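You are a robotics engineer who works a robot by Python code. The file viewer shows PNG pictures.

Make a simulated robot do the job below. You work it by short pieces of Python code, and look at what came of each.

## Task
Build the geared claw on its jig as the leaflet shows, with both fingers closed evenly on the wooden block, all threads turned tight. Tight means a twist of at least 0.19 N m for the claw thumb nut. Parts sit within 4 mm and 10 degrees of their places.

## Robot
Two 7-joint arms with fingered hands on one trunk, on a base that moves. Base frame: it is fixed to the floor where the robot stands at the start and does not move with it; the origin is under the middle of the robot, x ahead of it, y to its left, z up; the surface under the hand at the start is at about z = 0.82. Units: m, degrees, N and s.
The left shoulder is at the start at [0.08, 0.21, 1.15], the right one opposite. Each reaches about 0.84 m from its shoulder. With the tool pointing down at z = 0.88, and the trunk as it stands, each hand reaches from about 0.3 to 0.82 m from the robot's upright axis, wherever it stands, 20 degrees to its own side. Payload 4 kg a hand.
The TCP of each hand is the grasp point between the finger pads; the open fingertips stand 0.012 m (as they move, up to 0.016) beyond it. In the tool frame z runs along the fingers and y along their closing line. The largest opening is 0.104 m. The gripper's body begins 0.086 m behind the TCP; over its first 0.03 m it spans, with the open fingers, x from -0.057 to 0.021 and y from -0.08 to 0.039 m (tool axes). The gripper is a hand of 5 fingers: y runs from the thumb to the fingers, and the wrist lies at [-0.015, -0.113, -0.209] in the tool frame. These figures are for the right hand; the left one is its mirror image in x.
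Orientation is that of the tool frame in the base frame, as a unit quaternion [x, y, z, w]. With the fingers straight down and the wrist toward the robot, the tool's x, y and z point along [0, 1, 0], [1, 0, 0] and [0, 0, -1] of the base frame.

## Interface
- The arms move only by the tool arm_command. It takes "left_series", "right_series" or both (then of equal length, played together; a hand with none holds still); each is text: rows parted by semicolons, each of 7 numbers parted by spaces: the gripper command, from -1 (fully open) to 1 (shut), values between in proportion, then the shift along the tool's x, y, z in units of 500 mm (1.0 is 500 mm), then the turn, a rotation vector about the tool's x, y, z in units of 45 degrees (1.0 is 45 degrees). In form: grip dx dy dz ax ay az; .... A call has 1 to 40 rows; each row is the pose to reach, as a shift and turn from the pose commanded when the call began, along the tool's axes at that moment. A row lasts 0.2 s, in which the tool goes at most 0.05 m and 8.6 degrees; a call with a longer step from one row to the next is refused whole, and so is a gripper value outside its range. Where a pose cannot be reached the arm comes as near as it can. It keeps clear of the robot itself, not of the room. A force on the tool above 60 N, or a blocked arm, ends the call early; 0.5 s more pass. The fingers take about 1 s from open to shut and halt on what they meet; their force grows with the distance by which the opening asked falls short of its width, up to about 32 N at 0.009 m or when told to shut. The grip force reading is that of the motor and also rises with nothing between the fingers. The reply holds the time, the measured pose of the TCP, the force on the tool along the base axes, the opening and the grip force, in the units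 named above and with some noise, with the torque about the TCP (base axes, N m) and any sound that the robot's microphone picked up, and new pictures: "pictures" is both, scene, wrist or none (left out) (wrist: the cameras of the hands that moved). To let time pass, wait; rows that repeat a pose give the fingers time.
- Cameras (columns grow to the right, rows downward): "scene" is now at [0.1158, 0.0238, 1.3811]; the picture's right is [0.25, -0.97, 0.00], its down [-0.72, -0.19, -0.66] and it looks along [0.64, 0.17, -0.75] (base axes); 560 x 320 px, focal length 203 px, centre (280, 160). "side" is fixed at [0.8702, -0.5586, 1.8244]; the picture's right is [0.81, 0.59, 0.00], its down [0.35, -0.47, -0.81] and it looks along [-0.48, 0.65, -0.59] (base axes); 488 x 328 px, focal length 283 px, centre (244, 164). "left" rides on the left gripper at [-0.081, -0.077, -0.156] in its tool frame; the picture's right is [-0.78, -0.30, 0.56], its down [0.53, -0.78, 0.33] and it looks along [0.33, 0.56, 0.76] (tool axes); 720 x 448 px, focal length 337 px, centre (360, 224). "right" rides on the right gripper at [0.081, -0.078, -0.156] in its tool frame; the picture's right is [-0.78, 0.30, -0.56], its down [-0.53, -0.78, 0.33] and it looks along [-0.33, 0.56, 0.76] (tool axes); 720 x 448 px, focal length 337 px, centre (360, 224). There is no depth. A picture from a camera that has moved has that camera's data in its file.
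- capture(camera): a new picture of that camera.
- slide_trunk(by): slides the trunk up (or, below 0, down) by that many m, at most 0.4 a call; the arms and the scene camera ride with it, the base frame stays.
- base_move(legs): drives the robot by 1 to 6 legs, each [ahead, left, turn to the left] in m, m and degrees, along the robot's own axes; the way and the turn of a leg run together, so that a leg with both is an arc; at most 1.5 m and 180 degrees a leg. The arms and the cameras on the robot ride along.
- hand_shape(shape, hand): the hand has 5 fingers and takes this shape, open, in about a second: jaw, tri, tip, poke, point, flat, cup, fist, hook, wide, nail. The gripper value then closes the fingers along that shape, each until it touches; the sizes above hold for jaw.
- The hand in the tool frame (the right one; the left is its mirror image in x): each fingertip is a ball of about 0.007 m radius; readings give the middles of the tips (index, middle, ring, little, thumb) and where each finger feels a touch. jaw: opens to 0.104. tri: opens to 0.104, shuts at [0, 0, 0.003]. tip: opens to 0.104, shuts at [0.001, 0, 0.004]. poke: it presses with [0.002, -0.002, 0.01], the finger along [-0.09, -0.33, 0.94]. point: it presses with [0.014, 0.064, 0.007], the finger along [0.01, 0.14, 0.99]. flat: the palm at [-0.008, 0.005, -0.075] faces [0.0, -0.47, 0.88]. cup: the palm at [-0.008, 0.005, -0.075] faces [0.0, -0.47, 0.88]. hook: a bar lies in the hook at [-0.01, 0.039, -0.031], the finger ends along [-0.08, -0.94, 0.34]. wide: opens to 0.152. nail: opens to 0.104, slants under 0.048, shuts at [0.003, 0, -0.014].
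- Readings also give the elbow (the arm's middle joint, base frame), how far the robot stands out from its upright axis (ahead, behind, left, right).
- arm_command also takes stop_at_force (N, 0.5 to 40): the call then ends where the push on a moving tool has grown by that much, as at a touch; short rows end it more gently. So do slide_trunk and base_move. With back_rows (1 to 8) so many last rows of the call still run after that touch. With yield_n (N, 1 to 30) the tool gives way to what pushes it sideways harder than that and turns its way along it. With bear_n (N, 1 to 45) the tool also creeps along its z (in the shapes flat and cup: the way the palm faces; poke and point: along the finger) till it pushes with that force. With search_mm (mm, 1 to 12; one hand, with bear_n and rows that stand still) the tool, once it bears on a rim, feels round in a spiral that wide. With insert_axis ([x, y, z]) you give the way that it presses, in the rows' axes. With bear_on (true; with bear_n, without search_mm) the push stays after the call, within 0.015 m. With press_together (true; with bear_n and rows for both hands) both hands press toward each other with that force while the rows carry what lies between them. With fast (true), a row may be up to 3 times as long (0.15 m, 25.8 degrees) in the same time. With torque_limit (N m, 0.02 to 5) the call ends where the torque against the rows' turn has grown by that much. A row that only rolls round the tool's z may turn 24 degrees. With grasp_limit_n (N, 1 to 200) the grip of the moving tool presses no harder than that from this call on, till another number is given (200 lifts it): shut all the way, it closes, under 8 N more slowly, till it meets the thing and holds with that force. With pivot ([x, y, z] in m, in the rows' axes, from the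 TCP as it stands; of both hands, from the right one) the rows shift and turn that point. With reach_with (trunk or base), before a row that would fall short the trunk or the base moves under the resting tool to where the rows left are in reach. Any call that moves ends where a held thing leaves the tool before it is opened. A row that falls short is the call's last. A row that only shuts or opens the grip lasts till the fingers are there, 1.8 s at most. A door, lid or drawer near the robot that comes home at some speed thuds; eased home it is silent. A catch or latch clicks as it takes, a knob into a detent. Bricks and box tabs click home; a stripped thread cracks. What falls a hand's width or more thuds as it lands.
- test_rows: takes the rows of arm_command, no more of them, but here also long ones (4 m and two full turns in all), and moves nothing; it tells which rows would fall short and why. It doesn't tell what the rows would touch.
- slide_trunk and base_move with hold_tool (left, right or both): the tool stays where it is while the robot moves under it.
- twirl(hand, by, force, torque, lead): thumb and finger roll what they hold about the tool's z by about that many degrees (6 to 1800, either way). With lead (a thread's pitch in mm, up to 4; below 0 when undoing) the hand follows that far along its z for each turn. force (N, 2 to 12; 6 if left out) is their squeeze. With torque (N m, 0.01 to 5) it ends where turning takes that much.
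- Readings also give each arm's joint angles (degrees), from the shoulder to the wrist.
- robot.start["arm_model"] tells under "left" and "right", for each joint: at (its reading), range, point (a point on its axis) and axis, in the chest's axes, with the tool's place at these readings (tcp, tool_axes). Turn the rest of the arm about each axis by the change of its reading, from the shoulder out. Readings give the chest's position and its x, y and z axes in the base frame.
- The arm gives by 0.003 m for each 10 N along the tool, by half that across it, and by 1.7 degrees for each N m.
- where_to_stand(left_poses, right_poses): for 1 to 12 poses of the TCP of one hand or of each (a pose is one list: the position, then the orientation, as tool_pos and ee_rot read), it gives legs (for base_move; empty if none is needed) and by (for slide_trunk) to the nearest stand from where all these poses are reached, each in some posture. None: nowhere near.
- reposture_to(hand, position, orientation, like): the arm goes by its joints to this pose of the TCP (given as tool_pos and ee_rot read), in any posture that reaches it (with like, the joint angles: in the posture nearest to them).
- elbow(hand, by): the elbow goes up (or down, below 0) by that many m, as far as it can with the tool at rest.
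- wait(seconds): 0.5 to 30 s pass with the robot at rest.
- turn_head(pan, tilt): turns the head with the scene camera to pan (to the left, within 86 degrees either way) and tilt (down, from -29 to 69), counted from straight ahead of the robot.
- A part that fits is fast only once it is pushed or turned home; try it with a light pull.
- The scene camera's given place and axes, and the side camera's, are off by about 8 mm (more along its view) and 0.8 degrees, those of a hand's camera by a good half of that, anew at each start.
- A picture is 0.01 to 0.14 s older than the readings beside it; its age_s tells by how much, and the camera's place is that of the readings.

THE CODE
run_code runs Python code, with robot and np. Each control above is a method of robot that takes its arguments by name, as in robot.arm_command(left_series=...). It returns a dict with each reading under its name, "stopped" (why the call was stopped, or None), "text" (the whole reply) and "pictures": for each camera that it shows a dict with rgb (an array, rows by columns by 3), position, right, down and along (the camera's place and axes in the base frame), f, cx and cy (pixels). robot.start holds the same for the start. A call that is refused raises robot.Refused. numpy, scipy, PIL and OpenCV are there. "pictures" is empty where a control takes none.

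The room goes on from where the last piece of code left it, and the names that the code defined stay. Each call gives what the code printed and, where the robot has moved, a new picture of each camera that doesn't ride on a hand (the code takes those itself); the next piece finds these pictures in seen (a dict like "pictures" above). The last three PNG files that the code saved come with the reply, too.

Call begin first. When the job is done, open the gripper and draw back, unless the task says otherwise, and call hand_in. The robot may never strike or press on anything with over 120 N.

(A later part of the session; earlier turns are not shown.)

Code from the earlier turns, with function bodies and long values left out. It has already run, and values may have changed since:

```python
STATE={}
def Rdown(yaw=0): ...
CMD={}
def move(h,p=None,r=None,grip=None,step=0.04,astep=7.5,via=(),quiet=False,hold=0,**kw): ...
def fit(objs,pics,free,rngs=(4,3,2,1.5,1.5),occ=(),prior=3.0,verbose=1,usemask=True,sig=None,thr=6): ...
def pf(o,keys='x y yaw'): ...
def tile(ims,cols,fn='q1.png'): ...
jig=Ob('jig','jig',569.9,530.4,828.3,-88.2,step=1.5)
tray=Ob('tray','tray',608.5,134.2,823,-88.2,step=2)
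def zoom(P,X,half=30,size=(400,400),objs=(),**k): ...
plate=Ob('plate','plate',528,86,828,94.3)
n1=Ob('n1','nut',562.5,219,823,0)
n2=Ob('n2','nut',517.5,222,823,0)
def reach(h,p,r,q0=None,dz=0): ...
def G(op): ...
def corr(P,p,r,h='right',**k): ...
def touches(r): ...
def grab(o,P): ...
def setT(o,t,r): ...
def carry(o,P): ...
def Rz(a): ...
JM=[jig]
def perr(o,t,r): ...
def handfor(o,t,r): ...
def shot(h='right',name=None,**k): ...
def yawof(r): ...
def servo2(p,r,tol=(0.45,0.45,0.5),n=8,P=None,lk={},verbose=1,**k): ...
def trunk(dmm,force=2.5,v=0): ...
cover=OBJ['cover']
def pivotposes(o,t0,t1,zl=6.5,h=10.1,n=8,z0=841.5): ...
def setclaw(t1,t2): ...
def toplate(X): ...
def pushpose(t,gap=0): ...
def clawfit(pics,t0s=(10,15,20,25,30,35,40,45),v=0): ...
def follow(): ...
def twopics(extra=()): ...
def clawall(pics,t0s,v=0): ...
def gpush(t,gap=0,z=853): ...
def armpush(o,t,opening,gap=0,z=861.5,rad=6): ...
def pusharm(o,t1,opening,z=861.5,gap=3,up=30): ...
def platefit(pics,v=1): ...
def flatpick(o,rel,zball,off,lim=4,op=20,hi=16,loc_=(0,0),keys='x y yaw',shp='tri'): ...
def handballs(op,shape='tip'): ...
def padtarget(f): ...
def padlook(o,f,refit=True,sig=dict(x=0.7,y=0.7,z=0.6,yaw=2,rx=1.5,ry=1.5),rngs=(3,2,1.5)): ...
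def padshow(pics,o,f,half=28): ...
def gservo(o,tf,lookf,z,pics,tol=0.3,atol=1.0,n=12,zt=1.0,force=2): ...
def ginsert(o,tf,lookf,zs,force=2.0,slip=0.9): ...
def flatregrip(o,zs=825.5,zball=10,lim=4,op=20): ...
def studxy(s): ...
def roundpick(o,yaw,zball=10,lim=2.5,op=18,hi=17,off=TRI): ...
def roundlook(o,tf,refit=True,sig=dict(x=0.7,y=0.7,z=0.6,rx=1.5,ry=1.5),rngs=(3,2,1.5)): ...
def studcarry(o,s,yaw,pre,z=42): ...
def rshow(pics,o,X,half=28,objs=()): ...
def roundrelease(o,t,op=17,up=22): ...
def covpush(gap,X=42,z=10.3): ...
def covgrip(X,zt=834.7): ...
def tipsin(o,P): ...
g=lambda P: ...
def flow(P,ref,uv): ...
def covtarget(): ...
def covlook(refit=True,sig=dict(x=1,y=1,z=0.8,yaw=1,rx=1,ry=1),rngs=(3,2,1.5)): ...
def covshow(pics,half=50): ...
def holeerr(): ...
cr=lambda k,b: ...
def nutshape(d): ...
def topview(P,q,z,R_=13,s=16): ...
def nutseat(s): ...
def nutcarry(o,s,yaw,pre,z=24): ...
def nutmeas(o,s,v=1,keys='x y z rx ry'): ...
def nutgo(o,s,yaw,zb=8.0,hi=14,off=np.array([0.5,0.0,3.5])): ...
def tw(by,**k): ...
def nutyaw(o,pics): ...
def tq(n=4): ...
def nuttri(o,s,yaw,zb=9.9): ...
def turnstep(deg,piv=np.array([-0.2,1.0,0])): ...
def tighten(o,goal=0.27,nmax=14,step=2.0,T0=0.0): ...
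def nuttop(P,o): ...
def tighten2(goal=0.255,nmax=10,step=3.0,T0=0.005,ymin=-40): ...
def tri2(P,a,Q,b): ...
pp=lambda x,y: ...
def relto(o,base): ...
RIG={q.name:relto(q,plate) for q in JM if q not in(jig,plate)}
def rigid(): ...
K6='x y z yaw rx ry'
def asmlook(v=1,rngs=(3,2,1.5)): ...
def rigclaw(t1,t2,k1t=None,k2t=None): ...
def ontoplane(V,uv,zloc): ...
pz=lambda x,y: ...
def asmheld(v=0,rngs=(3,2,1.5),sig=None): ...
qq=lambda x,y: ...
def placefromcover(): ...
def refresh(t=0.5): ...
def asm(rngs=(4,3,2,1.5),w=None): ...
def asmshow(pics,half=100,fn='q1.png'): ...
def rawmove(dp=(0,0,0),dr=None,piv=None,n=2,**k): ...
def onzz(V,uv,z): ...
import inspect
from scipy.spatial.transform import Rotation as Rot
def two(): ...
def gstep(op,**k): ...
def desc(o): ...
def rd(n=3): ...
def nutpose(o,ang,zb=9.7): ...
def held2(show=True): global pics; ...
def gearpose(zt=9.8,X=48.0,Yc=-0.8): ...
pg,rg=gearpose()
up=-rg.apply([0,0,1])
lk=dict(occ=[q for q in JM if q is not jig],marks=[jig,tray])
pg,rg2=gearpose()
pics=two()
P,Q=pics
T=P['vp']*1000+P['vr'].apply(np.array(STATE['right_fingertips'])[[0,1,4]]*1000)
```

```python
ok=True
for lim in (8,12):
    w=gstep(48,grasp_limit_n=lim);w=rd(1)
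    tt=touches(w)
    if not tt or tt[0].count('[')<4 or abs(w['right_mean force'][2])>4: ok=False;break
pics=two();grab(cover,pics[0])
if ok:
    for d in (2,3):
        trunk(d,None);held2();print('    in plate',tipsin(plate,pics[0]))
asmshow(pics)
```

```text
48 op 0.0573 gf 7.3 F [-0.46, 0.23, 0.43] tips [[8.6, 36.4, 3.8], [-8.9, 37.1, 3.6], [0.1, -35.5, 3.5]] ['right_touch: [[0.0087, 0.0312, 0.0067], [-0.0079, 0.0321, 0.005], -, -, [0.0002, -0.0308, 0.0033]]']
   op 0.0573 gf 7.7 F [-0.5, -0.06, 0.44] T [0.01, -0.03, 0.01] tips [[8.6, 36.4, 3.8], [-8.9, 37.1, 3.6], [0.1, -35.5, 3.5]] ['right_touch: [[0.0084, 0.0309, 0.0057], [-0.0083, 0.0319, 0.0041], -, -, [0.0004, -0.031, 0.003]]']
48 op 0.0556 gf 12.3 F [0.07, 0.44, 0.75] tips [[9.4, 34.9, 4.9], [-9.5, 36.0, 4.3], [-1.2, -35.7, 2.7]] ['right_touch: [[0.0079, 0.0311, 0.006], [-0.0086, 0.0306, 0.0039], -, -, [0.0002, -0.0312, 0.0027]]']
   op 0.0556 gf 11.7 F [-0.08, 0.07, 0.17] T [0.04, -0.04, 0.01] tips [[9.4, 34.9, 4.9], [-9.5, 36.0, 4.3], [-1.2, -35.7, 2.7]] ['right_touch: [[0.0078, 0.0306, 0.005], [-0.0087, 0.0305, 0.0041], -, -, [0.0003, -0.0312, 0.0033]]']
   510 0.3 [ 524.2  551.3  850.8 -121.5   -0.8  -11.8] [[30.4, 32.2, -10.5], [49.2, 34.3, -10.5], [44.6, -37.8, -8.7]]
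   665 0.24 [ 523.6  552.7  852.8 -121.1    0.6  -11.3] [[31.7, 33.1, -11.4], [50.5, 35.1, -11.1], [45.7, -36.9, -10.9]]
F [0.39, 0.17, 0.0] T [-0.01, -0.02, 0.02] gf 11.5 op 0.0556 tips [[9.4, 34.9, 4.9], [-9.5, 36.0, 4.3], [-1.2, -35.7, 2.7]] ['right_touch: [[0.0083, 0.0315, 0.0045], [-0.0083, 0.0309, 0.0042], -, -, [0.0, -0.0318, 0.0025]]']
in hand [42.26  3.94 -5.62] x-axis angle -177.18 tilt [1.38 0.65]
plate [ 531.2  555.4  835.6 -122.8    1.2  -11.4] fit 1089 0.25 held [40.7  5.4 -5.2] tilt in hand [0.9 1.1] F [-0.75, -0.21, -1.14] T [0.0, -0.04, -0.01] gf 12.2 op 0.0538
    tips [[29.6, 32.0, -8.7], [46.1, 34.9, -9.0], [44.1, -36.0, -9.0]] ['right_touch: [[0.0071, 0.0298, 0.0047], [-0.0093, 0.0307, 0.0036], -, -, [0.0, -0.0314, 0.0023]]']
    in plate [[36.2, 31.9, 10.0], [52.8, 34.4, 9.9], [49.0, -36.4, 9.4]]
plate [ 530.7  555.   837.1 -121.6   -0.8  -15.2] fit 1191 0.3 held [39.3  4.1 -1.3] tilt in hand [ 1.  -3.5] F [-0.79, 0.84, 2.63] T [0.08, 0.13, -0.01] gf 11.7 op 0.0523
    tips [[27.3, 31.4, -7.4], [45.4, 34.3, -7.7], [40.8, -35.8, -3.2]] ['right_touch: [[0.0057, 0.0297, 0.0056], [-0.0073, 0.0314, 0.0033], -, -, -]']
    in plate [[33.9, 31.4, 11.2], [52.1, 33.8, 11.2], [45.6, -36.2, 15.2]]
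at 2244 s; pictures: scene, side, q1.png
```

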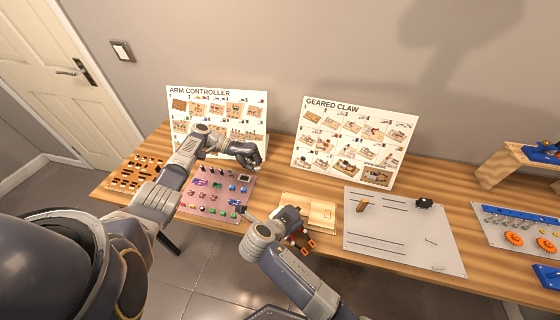

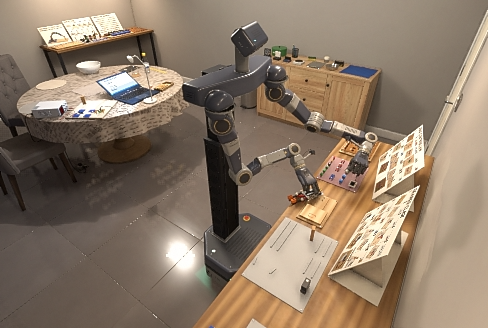

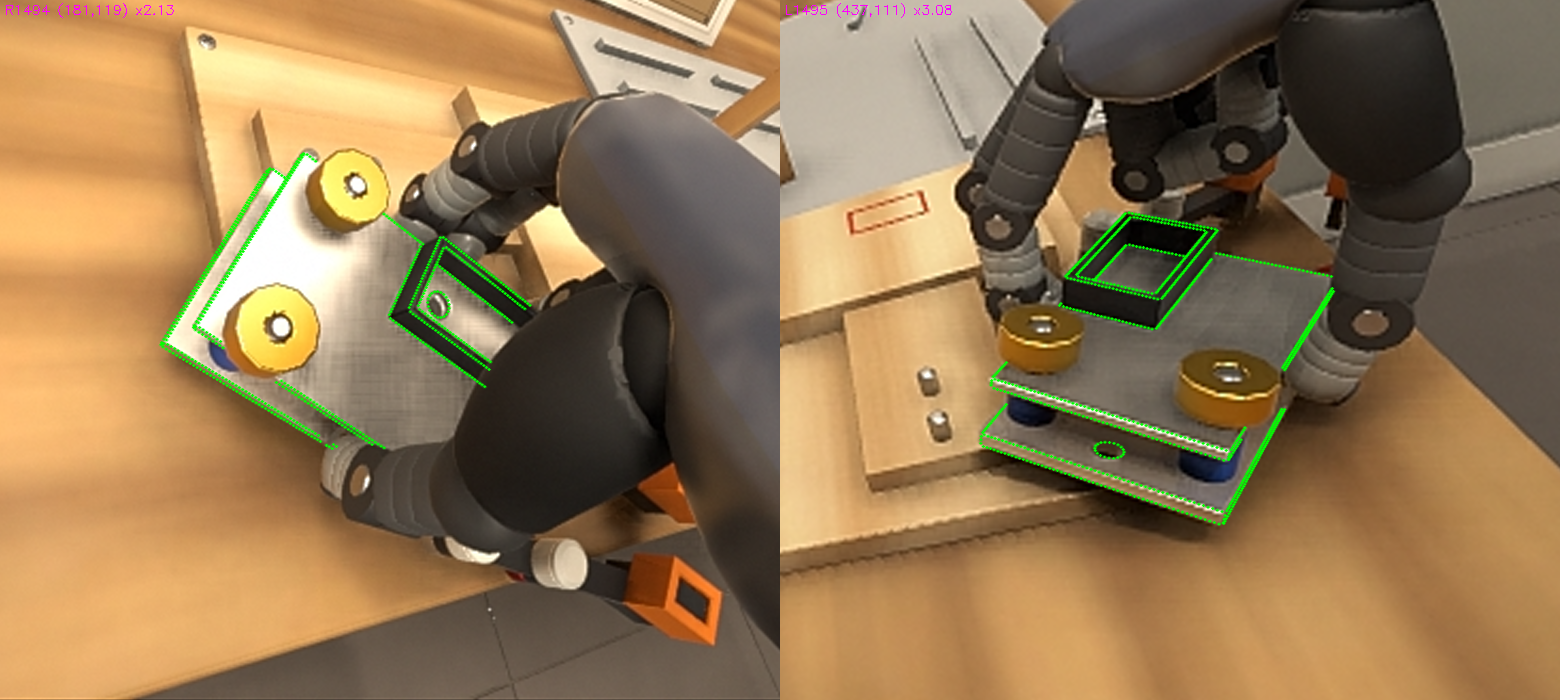

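```python
rd(3)
held2();print('    in plate',tipsin(plate,pics[0]))
P,Q=pics
T=P['vp']*1000+P['vr'].apply(np.array(STATE['right_fingertips'])[[0,1,4]]*1000)
tile([zoom(Q,T[2],32,(760,700)),zoom(P,T[2],32,(760,700))],2,'q1.png')
```

```text
op 0.0523 gf 11.7 F [-0.75, 0.87, 2.64] T [0.08, 0.12, -0.04] tips [[9.5, 33.7, 3.8], [-8.8, 35.2, 3.6], [1.3, -34.5, 3.6]] ['right_touch: [[0.0059, 0.0298, 0.0051], [-0.0074, 0.0322, 0.0039], -, -, -]']
   op 0.0523 gf 12.3 F [-1.03, 0.86, 2.69] T [0.11, 0.1, 0.0] tips [[9.5, 33.7, 3.8], [-8.8, 35.2, 3.6], [1.3, -34.5, 3.6]] ['right_touch: [[0.0075, 0.0301, 0.0055], [-0.0087, 0.0322, 0.0037], -, -, -]']
   op 0.0523 gf 11.8 F [-0.5, 1.22, 2.47] T [0.1, 0.13, -0.03] tips [[9.5, 33.7, 3.8], [-8.8, 35.2, 3.6], [1.3, -34.5, 3.6]] ['right_touch: [[0.0069, 0.0306, 0.0067], [-0.0078, 0.0316, 0.0038], -, -, -]']
plate [ 530.8  555.   837.2 -121.5   -0.9  -15.3] fit 1138 0.3 held [39.3  4.  -1.4] tilt in hand [ 1.  -3.6] F [-0.87, 0.64, 2.34] T [0.09, 0.04, -0.04] gf 11.8 op 0.0523
    tips [[27.3, 31.5, -7.5], [45.5, 34.4, -7.8], [40.7, -35.8, -3.2]] ['right_touch: [[0.0074, 0.0303, 0.0056], [-0.0088, 0.0318, 0.0043], -, -, -]']
    in plate [[34.0, 31.4, 11.1], [52.2, 33.9, 11.1], [45.6, -36.1, 15.2]]
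at 2246 s; pictures: scene, side, q1.png
```

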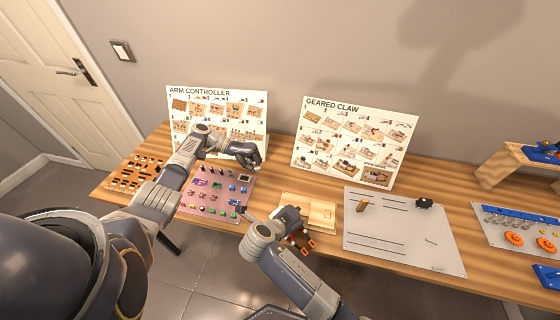

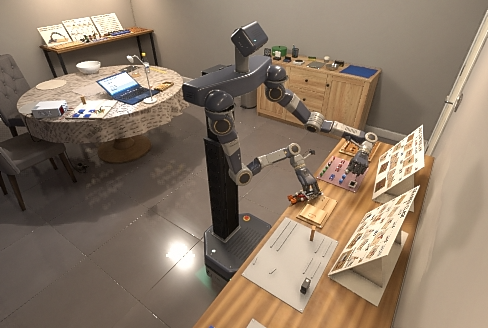

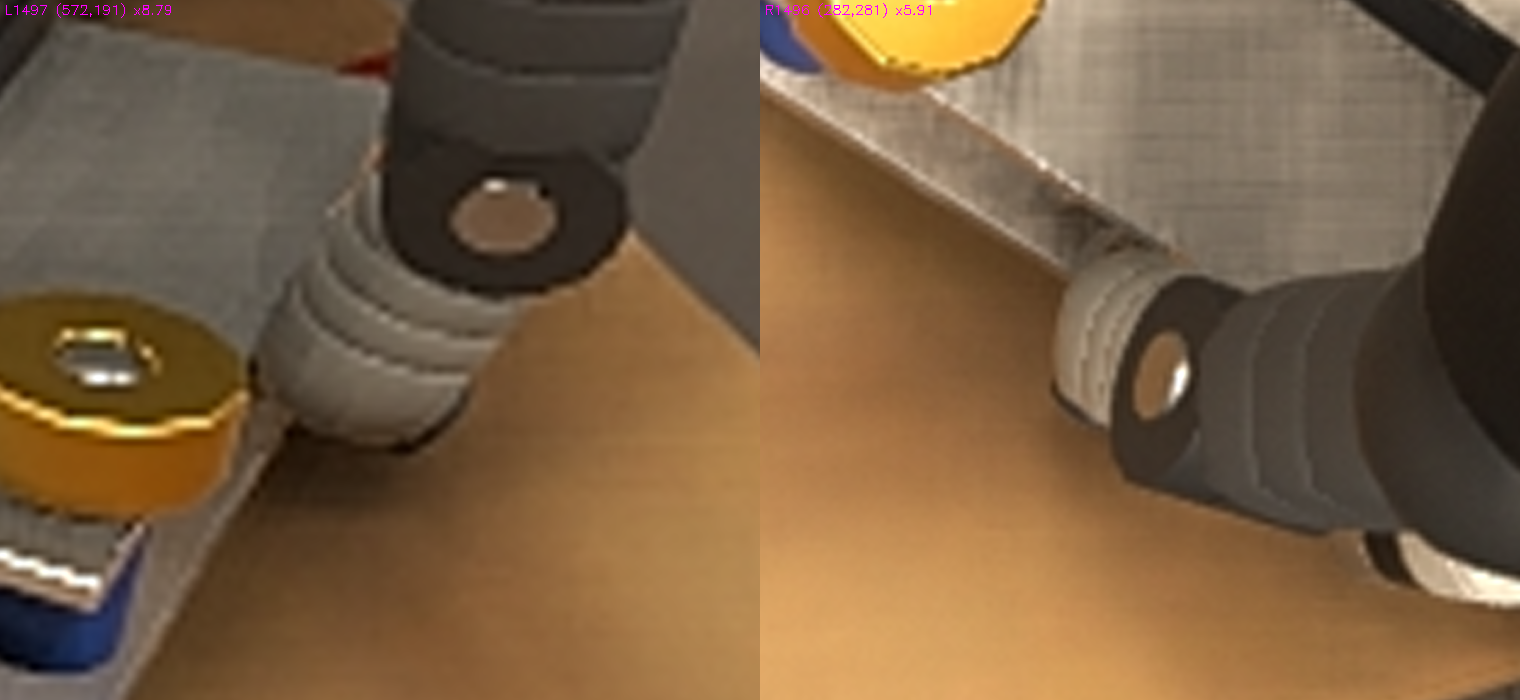

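```python
for d in (2.5,2.5,2.5):
    trunk(d,None);held2();tp=tipsin(plate,pics[0]);print('    in plate',tp)
    tt=touches({'text':robot.wait(seconds=0.5)['text']})
    if not tt or tp[2][2]>18 or STATE['right_grasp_force']<7: print('stop');break
asmshow(pics)
```

```text
plate [ 530.7  554.2  837.6 -121.1   -1.1  -15.6] fit 1080 0.27 held [39.2  3.5 -1.5] tilt in hand [ 0.9 -3.8] F [-0.14, -0.05, -2.31] T [0.04, 0.05, 0.0] gf 11.8 op 0.0522
    tips [[27.4, 31.7, -7.7], [45.6, 34.5, -7.9], [40.4, -35.6, -3.2]] ['right_touch: [[0.0061, 0.0301, 0.0048], [-0.0076, 0.0317, 0.0034], -, -, -]']
    in plate [[34.1, 31.7, 11.0], [52.3, 34.0, 11.0], [45.2, -36.0, 15.2]]
plate [ 531.4  554.7  839.8 -121.2   -0.7  -16.1] fit 1078 0.25 held [39.1  3.7 -1.8] tilt in hand [ 0.3 -4. ] F [-0.06, -0.21, -2.46] T [-0.01, -0.03, 0.04] gf 12.4 op 0.0522
    tips [[27.4, 31.6, -7.8], [45.6, 34.4, -7.8], [40.4, -35.7, -2.9]] ['right_touch: [[0.0064, 0.0298, 0.006], [-0.0072, 0.0323, 0.0043], -, -, -]']
    in plate [[34.1, 31.6, 10.9], [52.3, 33.9, 11.1], [45.3, -36.0, 15.5]]
plate [ 531.5  554.4  843.7 -121.3    0.5  -16.6] fit 1070 0.24 held [39.2  3.6 -2.9] tilt in hand [-0.9 -3.8] F [0.37, -0.38, -3.0] T [0.02, -0.01, 0.01] gf 11.7 op 0.0522
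    tips [[27.5, 31.7, -8.3], [45.7, 34.6, -7.9], [40.8, -35.5, -3.4]] ['right_touch: [[0.007, 0.0296, 0.0059], [-0.0077, 0.0319, 0.0039], -, -, -]']
    in plate [[34.2, 31.7, 10.4], [52.4, 34.1, 11.0], [45.6, -35.9, 15.0]]
at 2252 s; pictures: scene, side, q1.png
```

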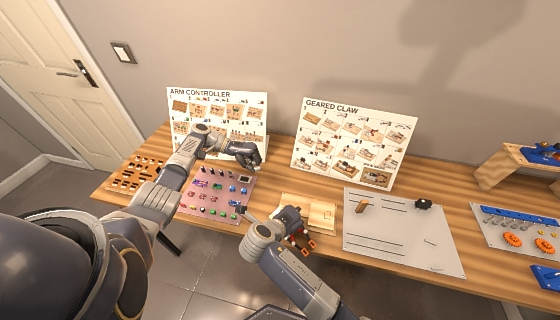

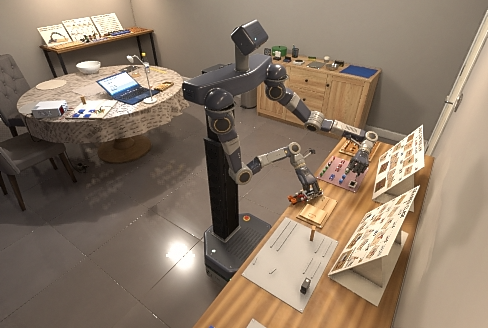

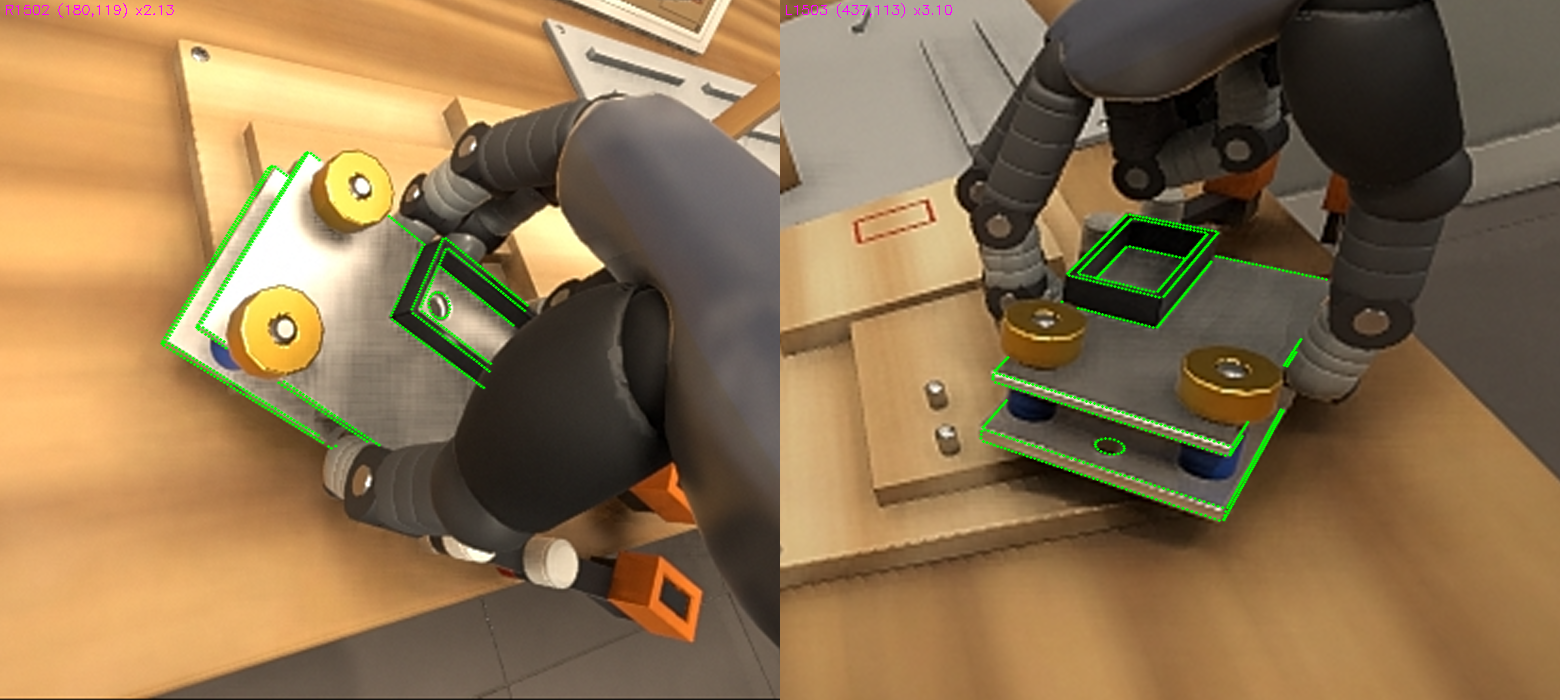

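```python
def handforplate(t,r):
    # hand pose that puts the plate at t (mm), r
    ct=np.array(t)+r.apply(RIG['cover'][0]);cr=r*RIG['cover'][1]
    return handfor(cover,ct,cr)
trunk(7,None);held2()
c=plate.w(45,0,0);yaw=plate.v['yaw']
rt=Rz(yaw);t=np.array([c[0],c[1],852.5])-rt.apply([45,0,0])
ph,rh=handforplate(t,rt);P=pics[0]
print(c,ph-P['vp']*1000,np.degrees((rh*P['vr'].inv()).as_rotvec()))
corr(P,ph,rh,step=0.002,astep=1.5)
held2();print('    in plate',tipsin(plate,pics[0]));asmshow(pics,130)
```

```text
plate [ 530.7  555.4  852.6 -121.3    2.1  -17.1] fit 1049 0.27 held [39.2  3.6 -4.1] tilt in hand [-2.5 -3.5] F [0.18, 0.01, -3.26] T [0.01, -0.04, -0.01] gf 11.8 op 0.0522
    tips [[27.6, 31.8, -8.5], [45.7, 34.8, -7.6], [41.0, -35.4, -3.7]] ['right_touch: [[0.0081, 0.0299, 0.0062], [-0.0076, 0.0319, 0.0054], -, -, -]']
[508.6058 517.0588 844.3672] [4.7828 0.5794 9.1668] [-2.0759 17.1366  0.    ]
plate [ 535.8  552.4  851.9 -130.     1.5    4. ] fit 833 0.58 held [38.   8.1 -3.7] tilt in hand [-1.7  0.8] F [0.0, 0.13, -2.64] T [0.04, -0.04, -0.01] gf 6.1 op 0.0523
    tips [[22.1, 31.5, -6.3], [40.2, 36.1, -5.1], [47.0, -33.8, -6.4]] ['right_touch: [[0.0066, 0.0299, 0.0067], [-0.0066, 0.0324, 0.0075], -, -, -]']
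    in plate [[28.7, 31.6, 12.3], [46.9, 35.8, 13.7], [51.9, -34.3, 12.0]]
at 2256 s; pictures: scene, side, q1.png
```

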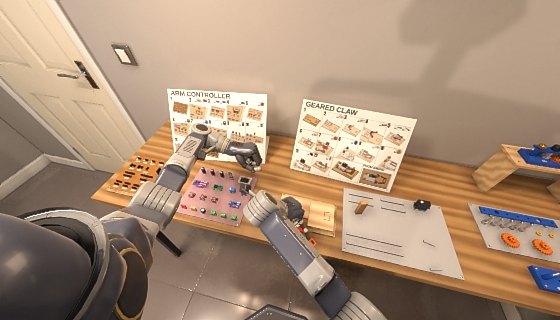

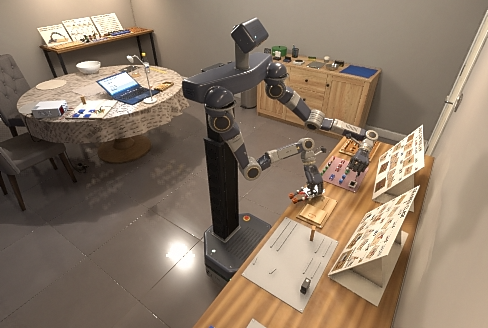

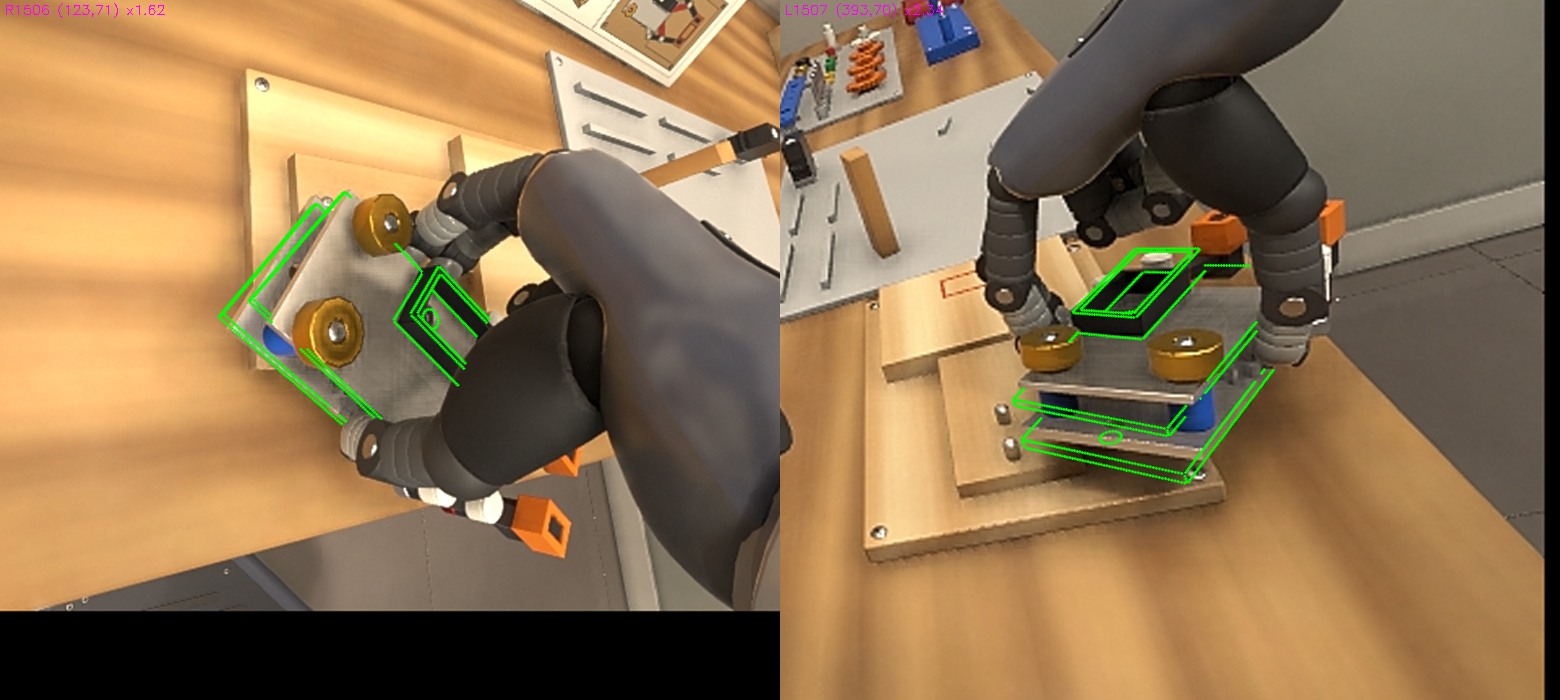

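```python
def multifit(pics,pitches=(6,10,14,18),yaws=(0,),piv=(45,0,15)):
    v0=dict(cover.v);best=None
    for a in pitches:
      for b in yaws:
        cover.v.update(v0);placefromcover();c=plate.w(*piv);t,Rm=cover.T();R0=Rot.from_matrix(Rm)
        dR=R0*Rot.from_euler('yz',[a,b],degrees=True)*R0.inv();setT(cover,c+dR.apply(t-c),dR*R0);placefromcover()
        res=fit([cover],pics,pf(cover,K6),occ=[n1,n2],thr=4,rngs=(6,4,3,2,1.5),verbose=0)
        sc=res[0]/(0.15+res[1]);print(a,b,res[0],round(float(res[1]),2),np.round([cover.v[k] for k in K6.split()],1))
        if best is None or sc>best[0]: best=(sc,dict(cover.v))
    cover.v.update(best[1]);placefromcover();grab(cover,pics[0])
multifit(pics)
print(np.round([plate.v[k] for k in K6.split()],1),tipsin(plate,pics[0]))
print([np.round(plate.w(*q),1).tolist() for q in((-10,0,0),(88,-29.6,0),(88,29.6,0),(160,-22,4),(160,22,4))])
asmshow(pics,130)
```

```text
6 0 1025 0.4 [ 530.4  549.2  878.  -124.3   10.    -3. ]
10 0 1073 0.21 [ 530.   547.9  877.  -123.5   10.3   -4. ]
14 0 1056 0.3 [ 530.6  547.5  876.9 -124.    10.7   -3.3]
18 0 782 0.57 [ 532.6  543.9  878.7 -130.5    9.    -7.2]
in hand [ 36.48   4.   -10.36] x-axis angle -175.22 tilt [-13.86  -1.67]
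[ 533.7  556.5  860.4 -122.    11.1   -4. ] [[33.8, 31.8, 10.6], [51.6, 33.3, 15.9], [46.5, -36.9, 15.2]]
[[538.9, 564.8, 862.4], [462.6, 499.1, 844.1], [512.9, 468.0, 841.6], [431.1, 434.6, 833.4], [468.5, 411.5, 831.5]]
at 2256 s; pictures: q1.png
```

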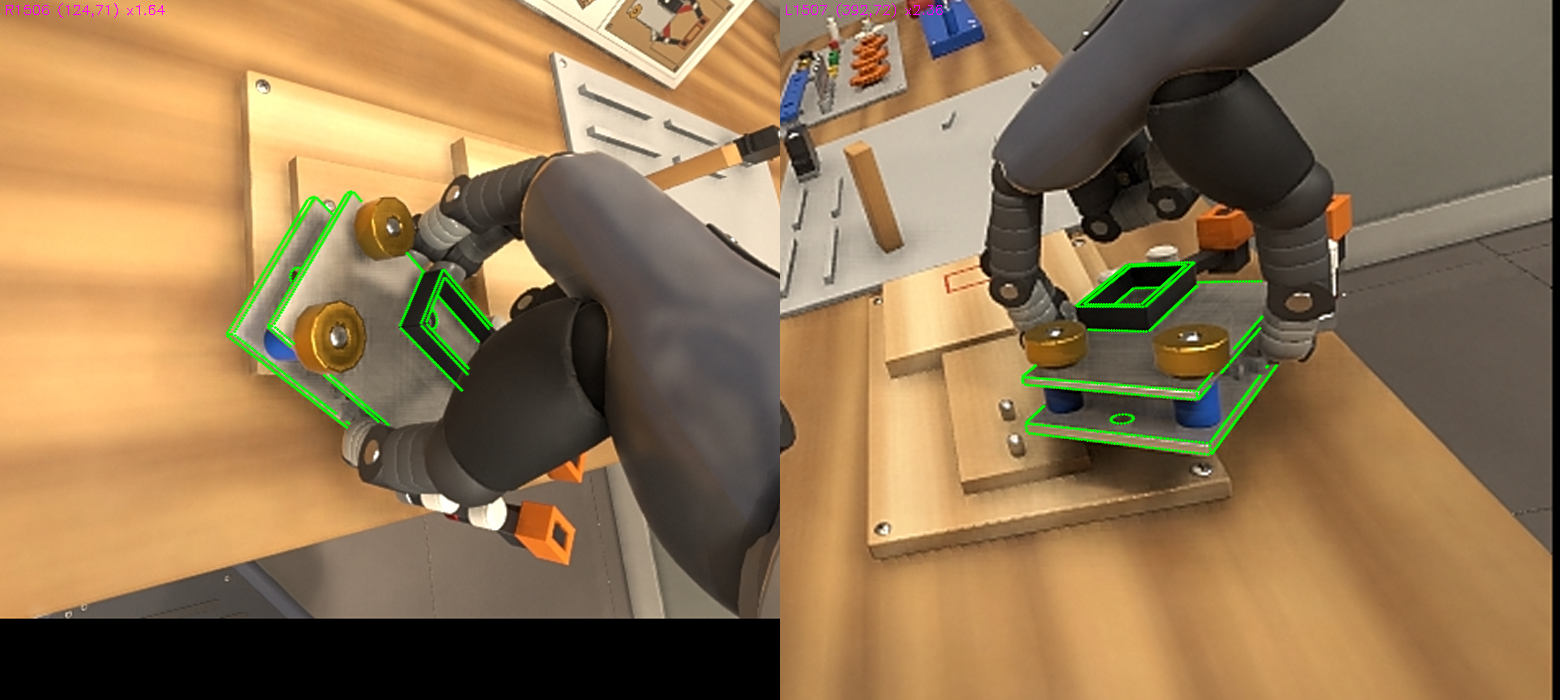

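```python
held2();print('    in plate',tipsin(plate,pics[0]))
T,F,w=tq(3);print(T,F,w['right_grasp_force'])
held2();print('    in plate',tipsin(plate,pics[0]))
```

```text
plate [ 533.9  556.5  861.6 -121.7   12.4   -5.5] fit 1076 0.21 held [ 36.    3.8 -11.3] tilt in hand [-15.7  -2.3] F [-0.04, 0.11, -3.09] T [0.05, 0.01, -0.04] gf 10.1 op 0.0521
    tips [[27.4, 31.7, -8.5], [45.1, 33.6, -2.8], [40.2, -34.5, -2.3]] ['right_touch: [[0.0069, 0.0305, 0.0063], [-0.0065, 0.0311, 0.0067], -, -, -]']
    in plate [[34.0, 31.7, 10.2], [51.7, 33.1, 16.1], [45.0, -34.9, 16.1]]
[ 0.0333 -0.02    0.0033] [ 0.3667 -0.4333 -2.7667] 10.0
plate [ 533.8  556.2  863.4 -122.2   13.9   -5.9] fit 1035 0.18 held [ 35.2   3.9 -12.8] tilt in hand [-17.2  -1.9] F [0.03, -0.18, -2.88] T [0.05, -0.01, 0.0] gf 9.8 op 0.051
    tips [[27.0, 31.8, -9.1], [44.5, 33.9, -2.9], [40.2, -34.4, -3.2]] ['right_touch: [[0.0076, 0.0299, 0.0076], [-0.0055, 0.0315, 0.0079], -, -, -]']
    in plate [[33.6, 31.8, 9.6], [51.1, 33.4, 16.0], [45.1, -34.7, 15.2]]
at 2259 s; pictures: scene, side
```

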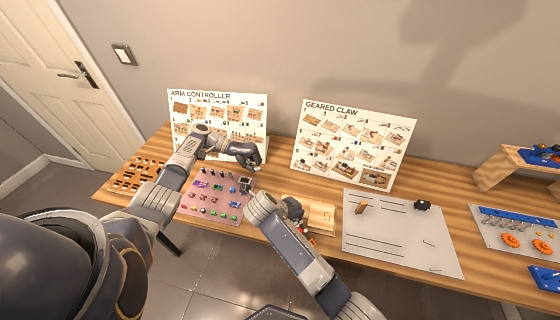

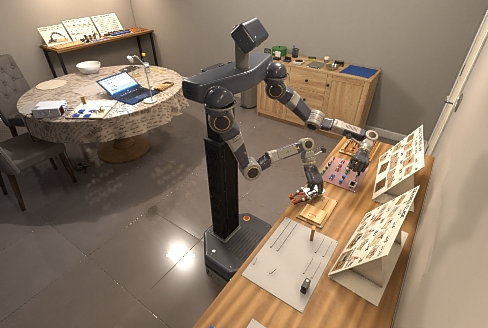

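```python
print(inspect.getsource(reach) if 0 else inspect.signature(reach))
P=pics[0]
bp=CMD['right'][0]*1000-P['vp']*1000;br=P['vr'].inv()*CMD['right'][1]
c=plate.w(45,0,0);yaw=plate.v['yaw']
r1=Rz(yaw)*Rot.from_euler('y',-3,degrees=True);t1=np.array([c[0],c[1],856])-r1.apply([45,0,0])
r2=Rz(-88.2)*Rot.from_euler('y',-3.5,degrees=True);t2=np.array([570.2,530.7,851.5])
(p1,h1),(p2,h2)=handforplate(t1,r1),handforplate(t2,r2)
print(P['vp']*1000,p1,p2,yawof(h2),h2.apply([0,0,1]))
p0,r0=CMD['right'];rows=[]
def row(p,r): 
    d=r0.inv().apply(p/1000-p0)/0.5;a=np.degrees((r0.inv()*r).as_rotvec())/45
    return '%.4f '%G(45)+' '.join('%.5f'%x for x in list(d)+list(a))
txt=';'.join([row(p1+bp,h1*br),row(p2+bp,h2*br)])
tr=robot.test_rows(right_series=txt);print(tr['text'][:600])
```

```text
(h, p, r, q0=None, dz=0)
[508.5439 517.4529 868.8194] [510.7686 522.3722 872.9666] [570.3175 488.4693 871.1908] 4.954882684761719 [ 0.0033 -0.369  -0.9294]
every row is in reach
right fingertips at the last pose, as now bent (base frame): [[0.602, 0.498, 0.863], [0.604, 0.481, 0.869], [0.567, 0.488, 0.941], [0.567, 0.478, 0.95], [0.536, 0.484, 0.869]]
at 2259 s; pictures: scene, side
```

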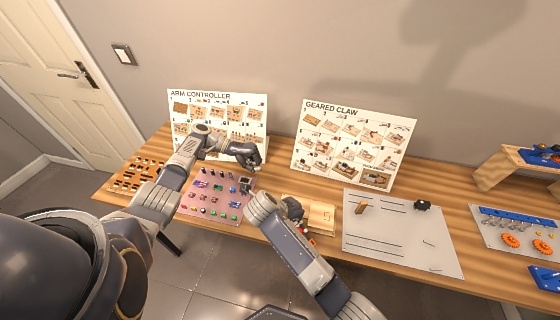

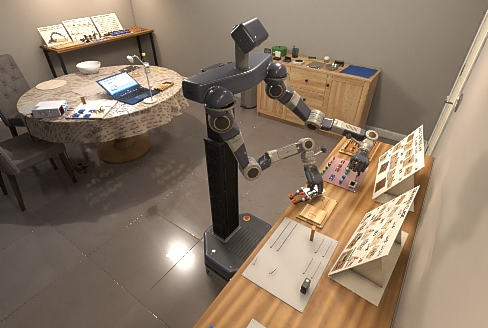

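```python
move('right',(p1+bp)/1000,h1*br,grip=G(45),step=0.004,astep=3.0,quiet=True)
def quick(rngs=(6,4,3,2,1.5)):
    global pics
    mv=[q for q in JM if q is not jig]
    P=shot(marks=[jig,tray],occ=mv,verbose=0);Q=shot('left',marks=[jig,tray],occ=mv,verbose=0)
    carry(cover,P);placefromcover();pics=[P,Q]
    res=fit([cover],pics,pf(cover,K6),occ=[n1,n2],thr=4,rngs=rngs,verbose=0);placefromcover()
    if res[1]>0.36: multifit(pics,(-5,0,5,10))
    t,Rm=cover.T();cover.held=(P['vr'].inv().apply(t-P['vp']*1000),P['vr'].inv()*Rot.from_matrix(Rm));z=cover.held[1].apply([0,0,1])
    print('plate',np.round([plate.v[k] for k in K6.split()],1),'fit',res[0],round(float(res[1]),2),'tilt in hand',np.round(np.degrees(z[:2]),1),'F',STATE['right_force'],'gf',STATE['right_grasp_force'],tipsin(plate,P))
    return P
P=quick()
nose=min(plate.w(160,y,4)[2] for y in(-22,22));print('nose z',nose)
good=STATE['right_grasp_force']>6 and abs(np.degrees(cover.held[1].apply([0,0,1])[0]))<24
if good:
    bp=CMD['right'][0]*1000-P['vp']*1000;br=P['vr'].inv()*CMD['right'][1]
    c=plate.w(45,0,0);yaw=plate.v['yaw']
    r1=Rz(yaw+3)*Rot.from_euler('y',-3,degrees=True);t1=np.array([c[0],c[1],856])-r1.apply([45,0,0])
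    (p1,h1),(p2,h2)=handforplate(t1,r1),handforplate(t2,r2)
    if nose<858: move('right',(p1+bp)/1000,h1*br,step=0.004,astep=3.0,quiet=True)
    move('right',(p2+bp)/1000,h2*br,step=0.008,astep=4.0,quiet=True)
    P=quick()
asmshow(pics,130)
```

```text
plate [ 533.1  556.3  853.2 -122.5   -3.2    2.1] fit 966 0.2 tilt in hand [-16.7  -2.1] F [0.9, 0.3, -2.8] gf 11.8 [[33.3, 31.7, 9.8], [50.3, 32.3, 15.1], [45.1, -35.5, 15.3]]
nose z 867.7738344913503
plate [571.6 532.4 851.8 -88.1  -3.1  -0.5] fit 1052 0.27 tilt in hand [-16.5  -2.4] F [-0.2, 0.0, -2.6] gf 11.9 [[33.4, 31.5, 9.7], [50.4, 32.1, 14.9], [45.1, -35.7, 15.6]]
at 2263 s; pictures: scene, side, q1.png
```

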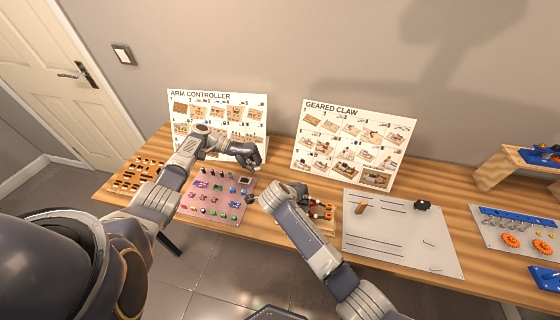

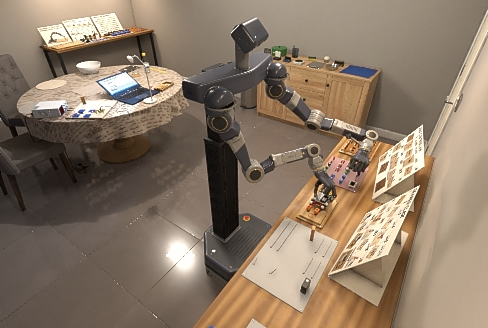

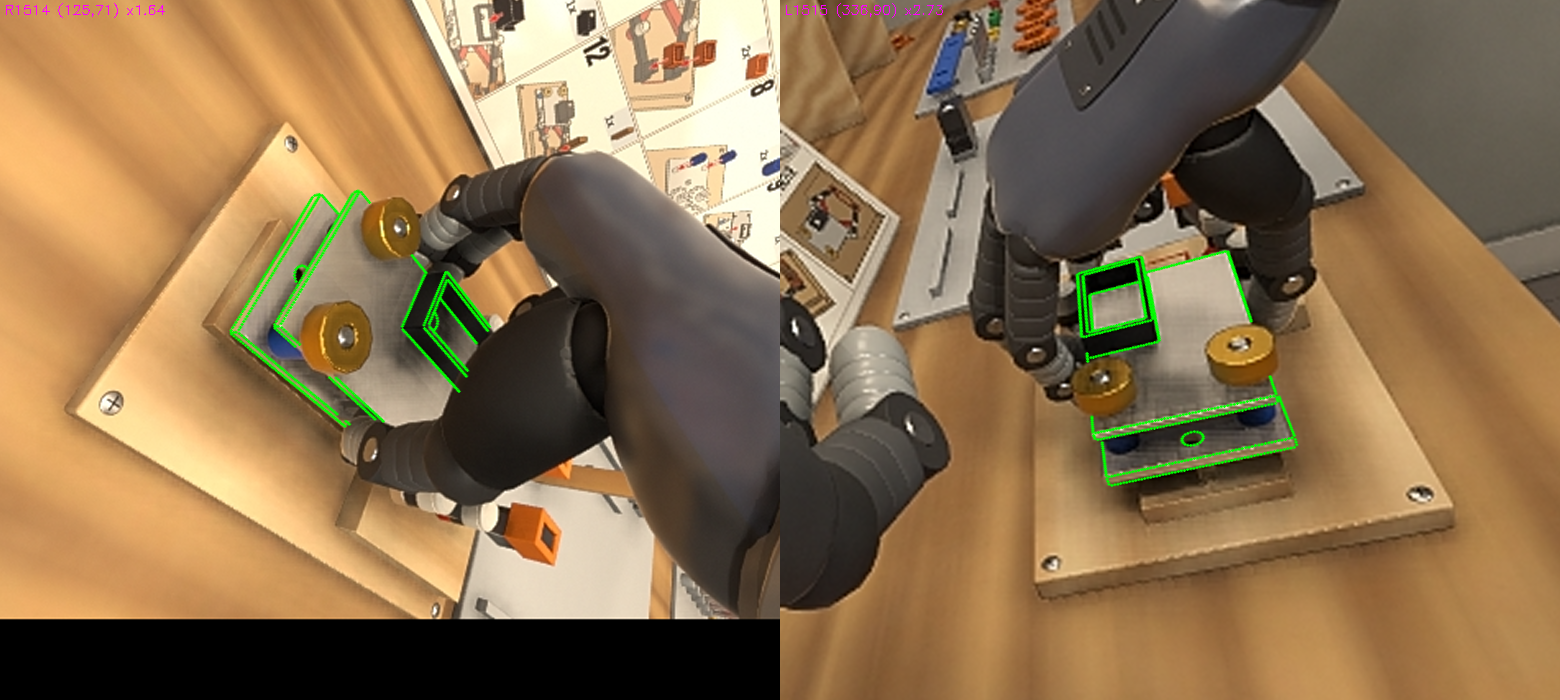

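```python
def platelook():
    global pics
    mv=[q for q in JM if q is not jig]
    P=shot(marks=[jig,tray],occ=mv,verbose=0);Q=shot('left',marks=[jig,tray],occ=mv,verbose=0);pics=[P,Q]
    carry(cover,P);placefromcover()
    res=fit([cover],pics,pf(cover,K6),occ=[n1,n2],thr=4,rngs=(3,2,1.5),verbose=0);placefromcover()
    t,Rm=cover.T();cover.held=(P['vr'].inv().apply(t-P['vp']*1000),P['vr'].inv()*Rot.from_matrix(Rm))
    a=np.array([plate.v[k] for k in K6.split()])
    r2_=fit([plate],pics,pf(plate,'x y z yaw'),occ=[q for q in JM if q not in(plate,jig)],thr=4,rngs=(2,1.5,1.5),verbose=0)
    b=np.array([plate.v[k] for k in K6.split()]);t,Rm=plate.T();plate.held=(P['vr'].inv().apply(t-P['vp']*1000),P['vr'].inv()*Rot.from_matrix(Rm))
    print('via cover',np.round(a,1),'direct',np.round(b,1),r2_[0],round(float(r2_[1]),2),'holes-pins',np.round((plate.w(0,0,0)-jig.w(0,0,0))[:2],1),np.round((plate.w(24,0,0)-jig.w(24,0,0))[:2],1),'F',STATE['right_force'],'gf',STATE['right_grasp_force'])
    return P
P=platelook()
rt=Rz(-88.2)*Rot.from_euler('y',-1.2,degrees=True);tt=np.array([570.05,530.75,850.0])
for i in range(5):
    e,a=perr(plate,tt,rt)
    if np.abs(e[:2]).max()<0.45 and abs(e[2])<1.2 and np.abs(a).max()<0.8: break
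    ph,rh=handfor(plate,tt,rt)
    k=1.0 if i==0 else 0.7
    corr(P,P['vp']*1000+k*(ph-P['vp']*1000),Rot.from_rotvec(k*(rh*P['vr'].inv()).as_rotvec())*P['vr'],step=0.002)
    P=platelook()
tile([zoom(V,plate.w(10,0,4),60,(780,700),objs=[plate,jig],occ=JM,usemask=True) for V in pics],2,'q1.png')
```

```text
via cover [571.7 532.1 851.8 -88.2  -3.2  -0.6] direct [572.1 531.4 851.4 -89.4  -3.2  -0.6] 429 0.2 holes-pins [2.2 0.7] [1.7 0.7] F [-0.2, 0.0, -2.6] gf 11.9
via cover [570.6 531.2 850.  -86.8  -1.4  -0. ] direct [571.2 530.6 849.6 -88.   -1.4  -0. ] 420 0.2 holes-pins [ 1.3 -0.2] [ 1.4 -0.2] F [0.4, -0.3, -3.4] gf 12.3
via cover [568.9 530.9 849.6 -86.8  -1.   -0.2] direct [569.4 530.2 849.2 -88.   -1.   -0.2] 424 0.18 holes-pins [-0.4 -0.6] [-0.3 -0.6] F [0.6, -0.6, -2.4] gf 12.2
via cover [569.3 531.8 850.  -86.7  -1.1  -0.1] direct [569.8 531.1 849.6 -88.   -1.1  -0.1] 417 0.21 holes-pins [-0.1  0.3] [-0.   0.3] F [0.8, 0.2, -2.0] gf 12.0
at 2265 s; pictures: scene, side, q1.png
```

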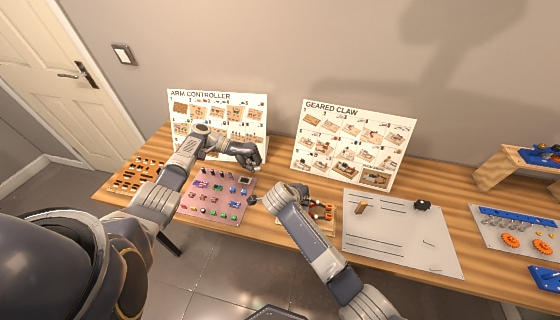

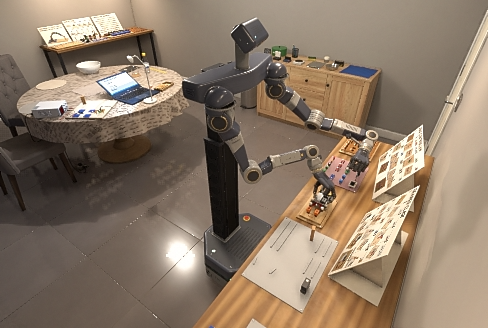

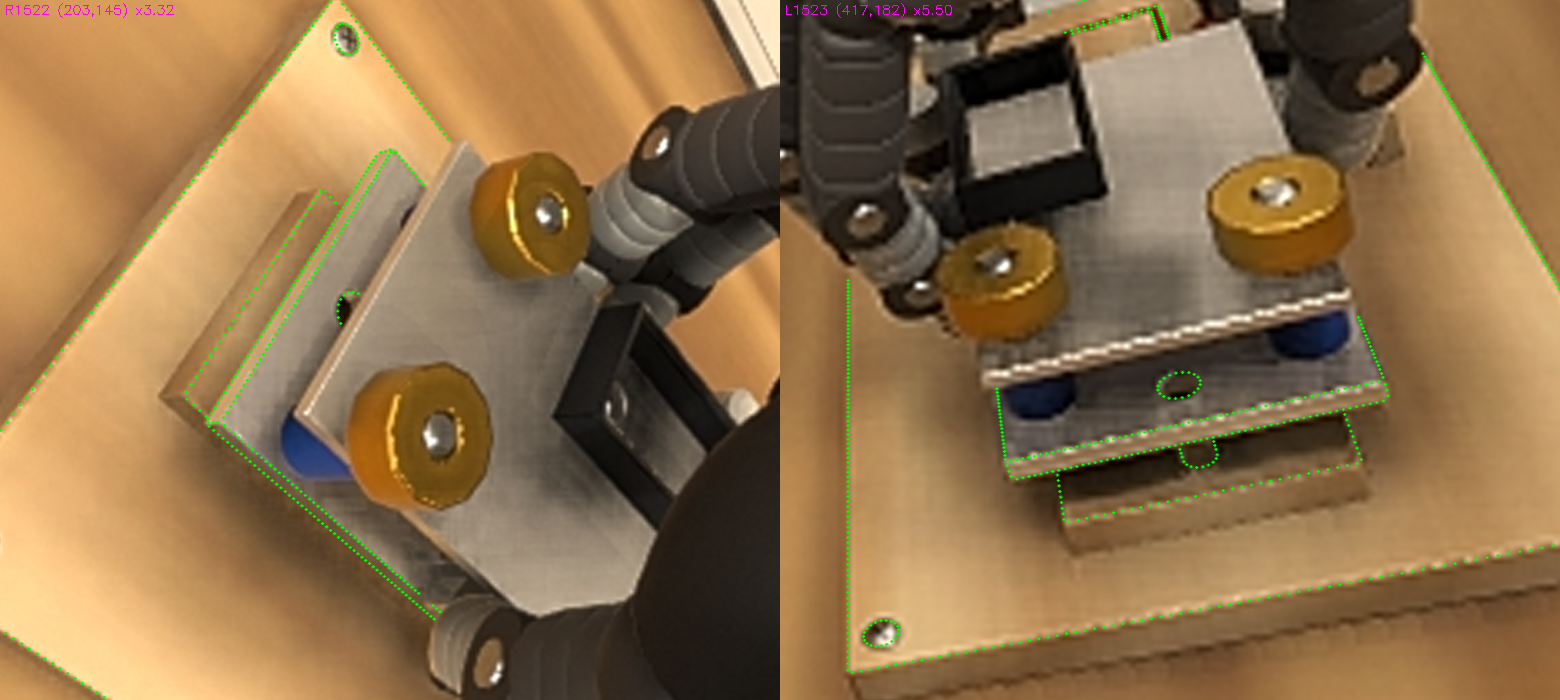

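```python
for d in (3.5,2.5,2.5,2,1.5,1.0):
    r=trunk(-d,None);w=refresh();P=platelook();print('   mean F',w['right_mean force'],touches(w)[1:],touches(r)[1:])
    if w['right_mean force'][2]>0.3: break
tile([zoom(V,plate.w(30,0,4),90,(780,700),objs=[plate,jig],occ=JM,usemask=True) for V in pics],2,'q1.png')
```

```text
via cover [568.5 531.4 846.7 -86.7  -1.2  -0. ] direct [569.  530.8 846.3 -87.9  -1.2  -0. ] 423 0.2 holes-pins [-0.8  0. ] [-0.7  0. ] F [0.0, -0.8, -2.8] gf 12.4
   mean F [-0.17, 0.05, -2.9] [] []
via cover [569.1 531.7 844.6 -86.9  -0.8  -0.1] direct [569.7 530.9 844.1 -88.   -0.8  -0.1] 428 0.19 holes-pins [-0.2  0.1] [-0.1  0.2] F [0.5, -0.3, -2.6] gf 12.2
   mean F [0.01, -0.1, -3.34] [] []
via cover [569.1 531.3 842.1 -87.   -0.8  -0.1] direct [569.6 530.7 841.7 -88.1  -0.8  -0.1] 427 0.19 holes-pins [-0.3 -0.1] [-0.2 -0.1] F [1.1, -0.3, -2.5] gf 12.0
   mean F [0.74, 0.03, -2.94] [] []
via cover [569.2 531.5 840.3 -86.8  -1.1  -0.1] direct [569.4 531.4 840.3 -88.   -1.1  -0.1] 424 0.17 holes-pins [-0.4  0.6] [-0.4  0.6] F [-0.7, -0.8, -2.7] gf 11.9
   mean F [0.41, -0.56, -2.76] [] []
via cover [569.2 531.5 838.6 -86.6  -1.1  -0.1] direct [569.8 530.8 838.  -87.8  -1.1  -0.1] 422 0.29 holes-pins [-0.1  0. ] [0.1 0.1] F [1.6, -0.6, -2.3] gf 12.3
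   mean F [0.02, -0.8, -2.69] [] []
via cover [569.2 531.6 838.5 -86.8  -0.2   0. ] direct [569.6 531.  838.1 -87.9  -0.2   0. ] 429 0.3 holes-pins [-0.2  0.2] [-0.1  0.2] F [0.3, -1.5, -2.1] gf 12.2
   mean F [0.71, -1.32, -2.45] [] []
at 2273 s; pictures: scene, side, q1.png
```

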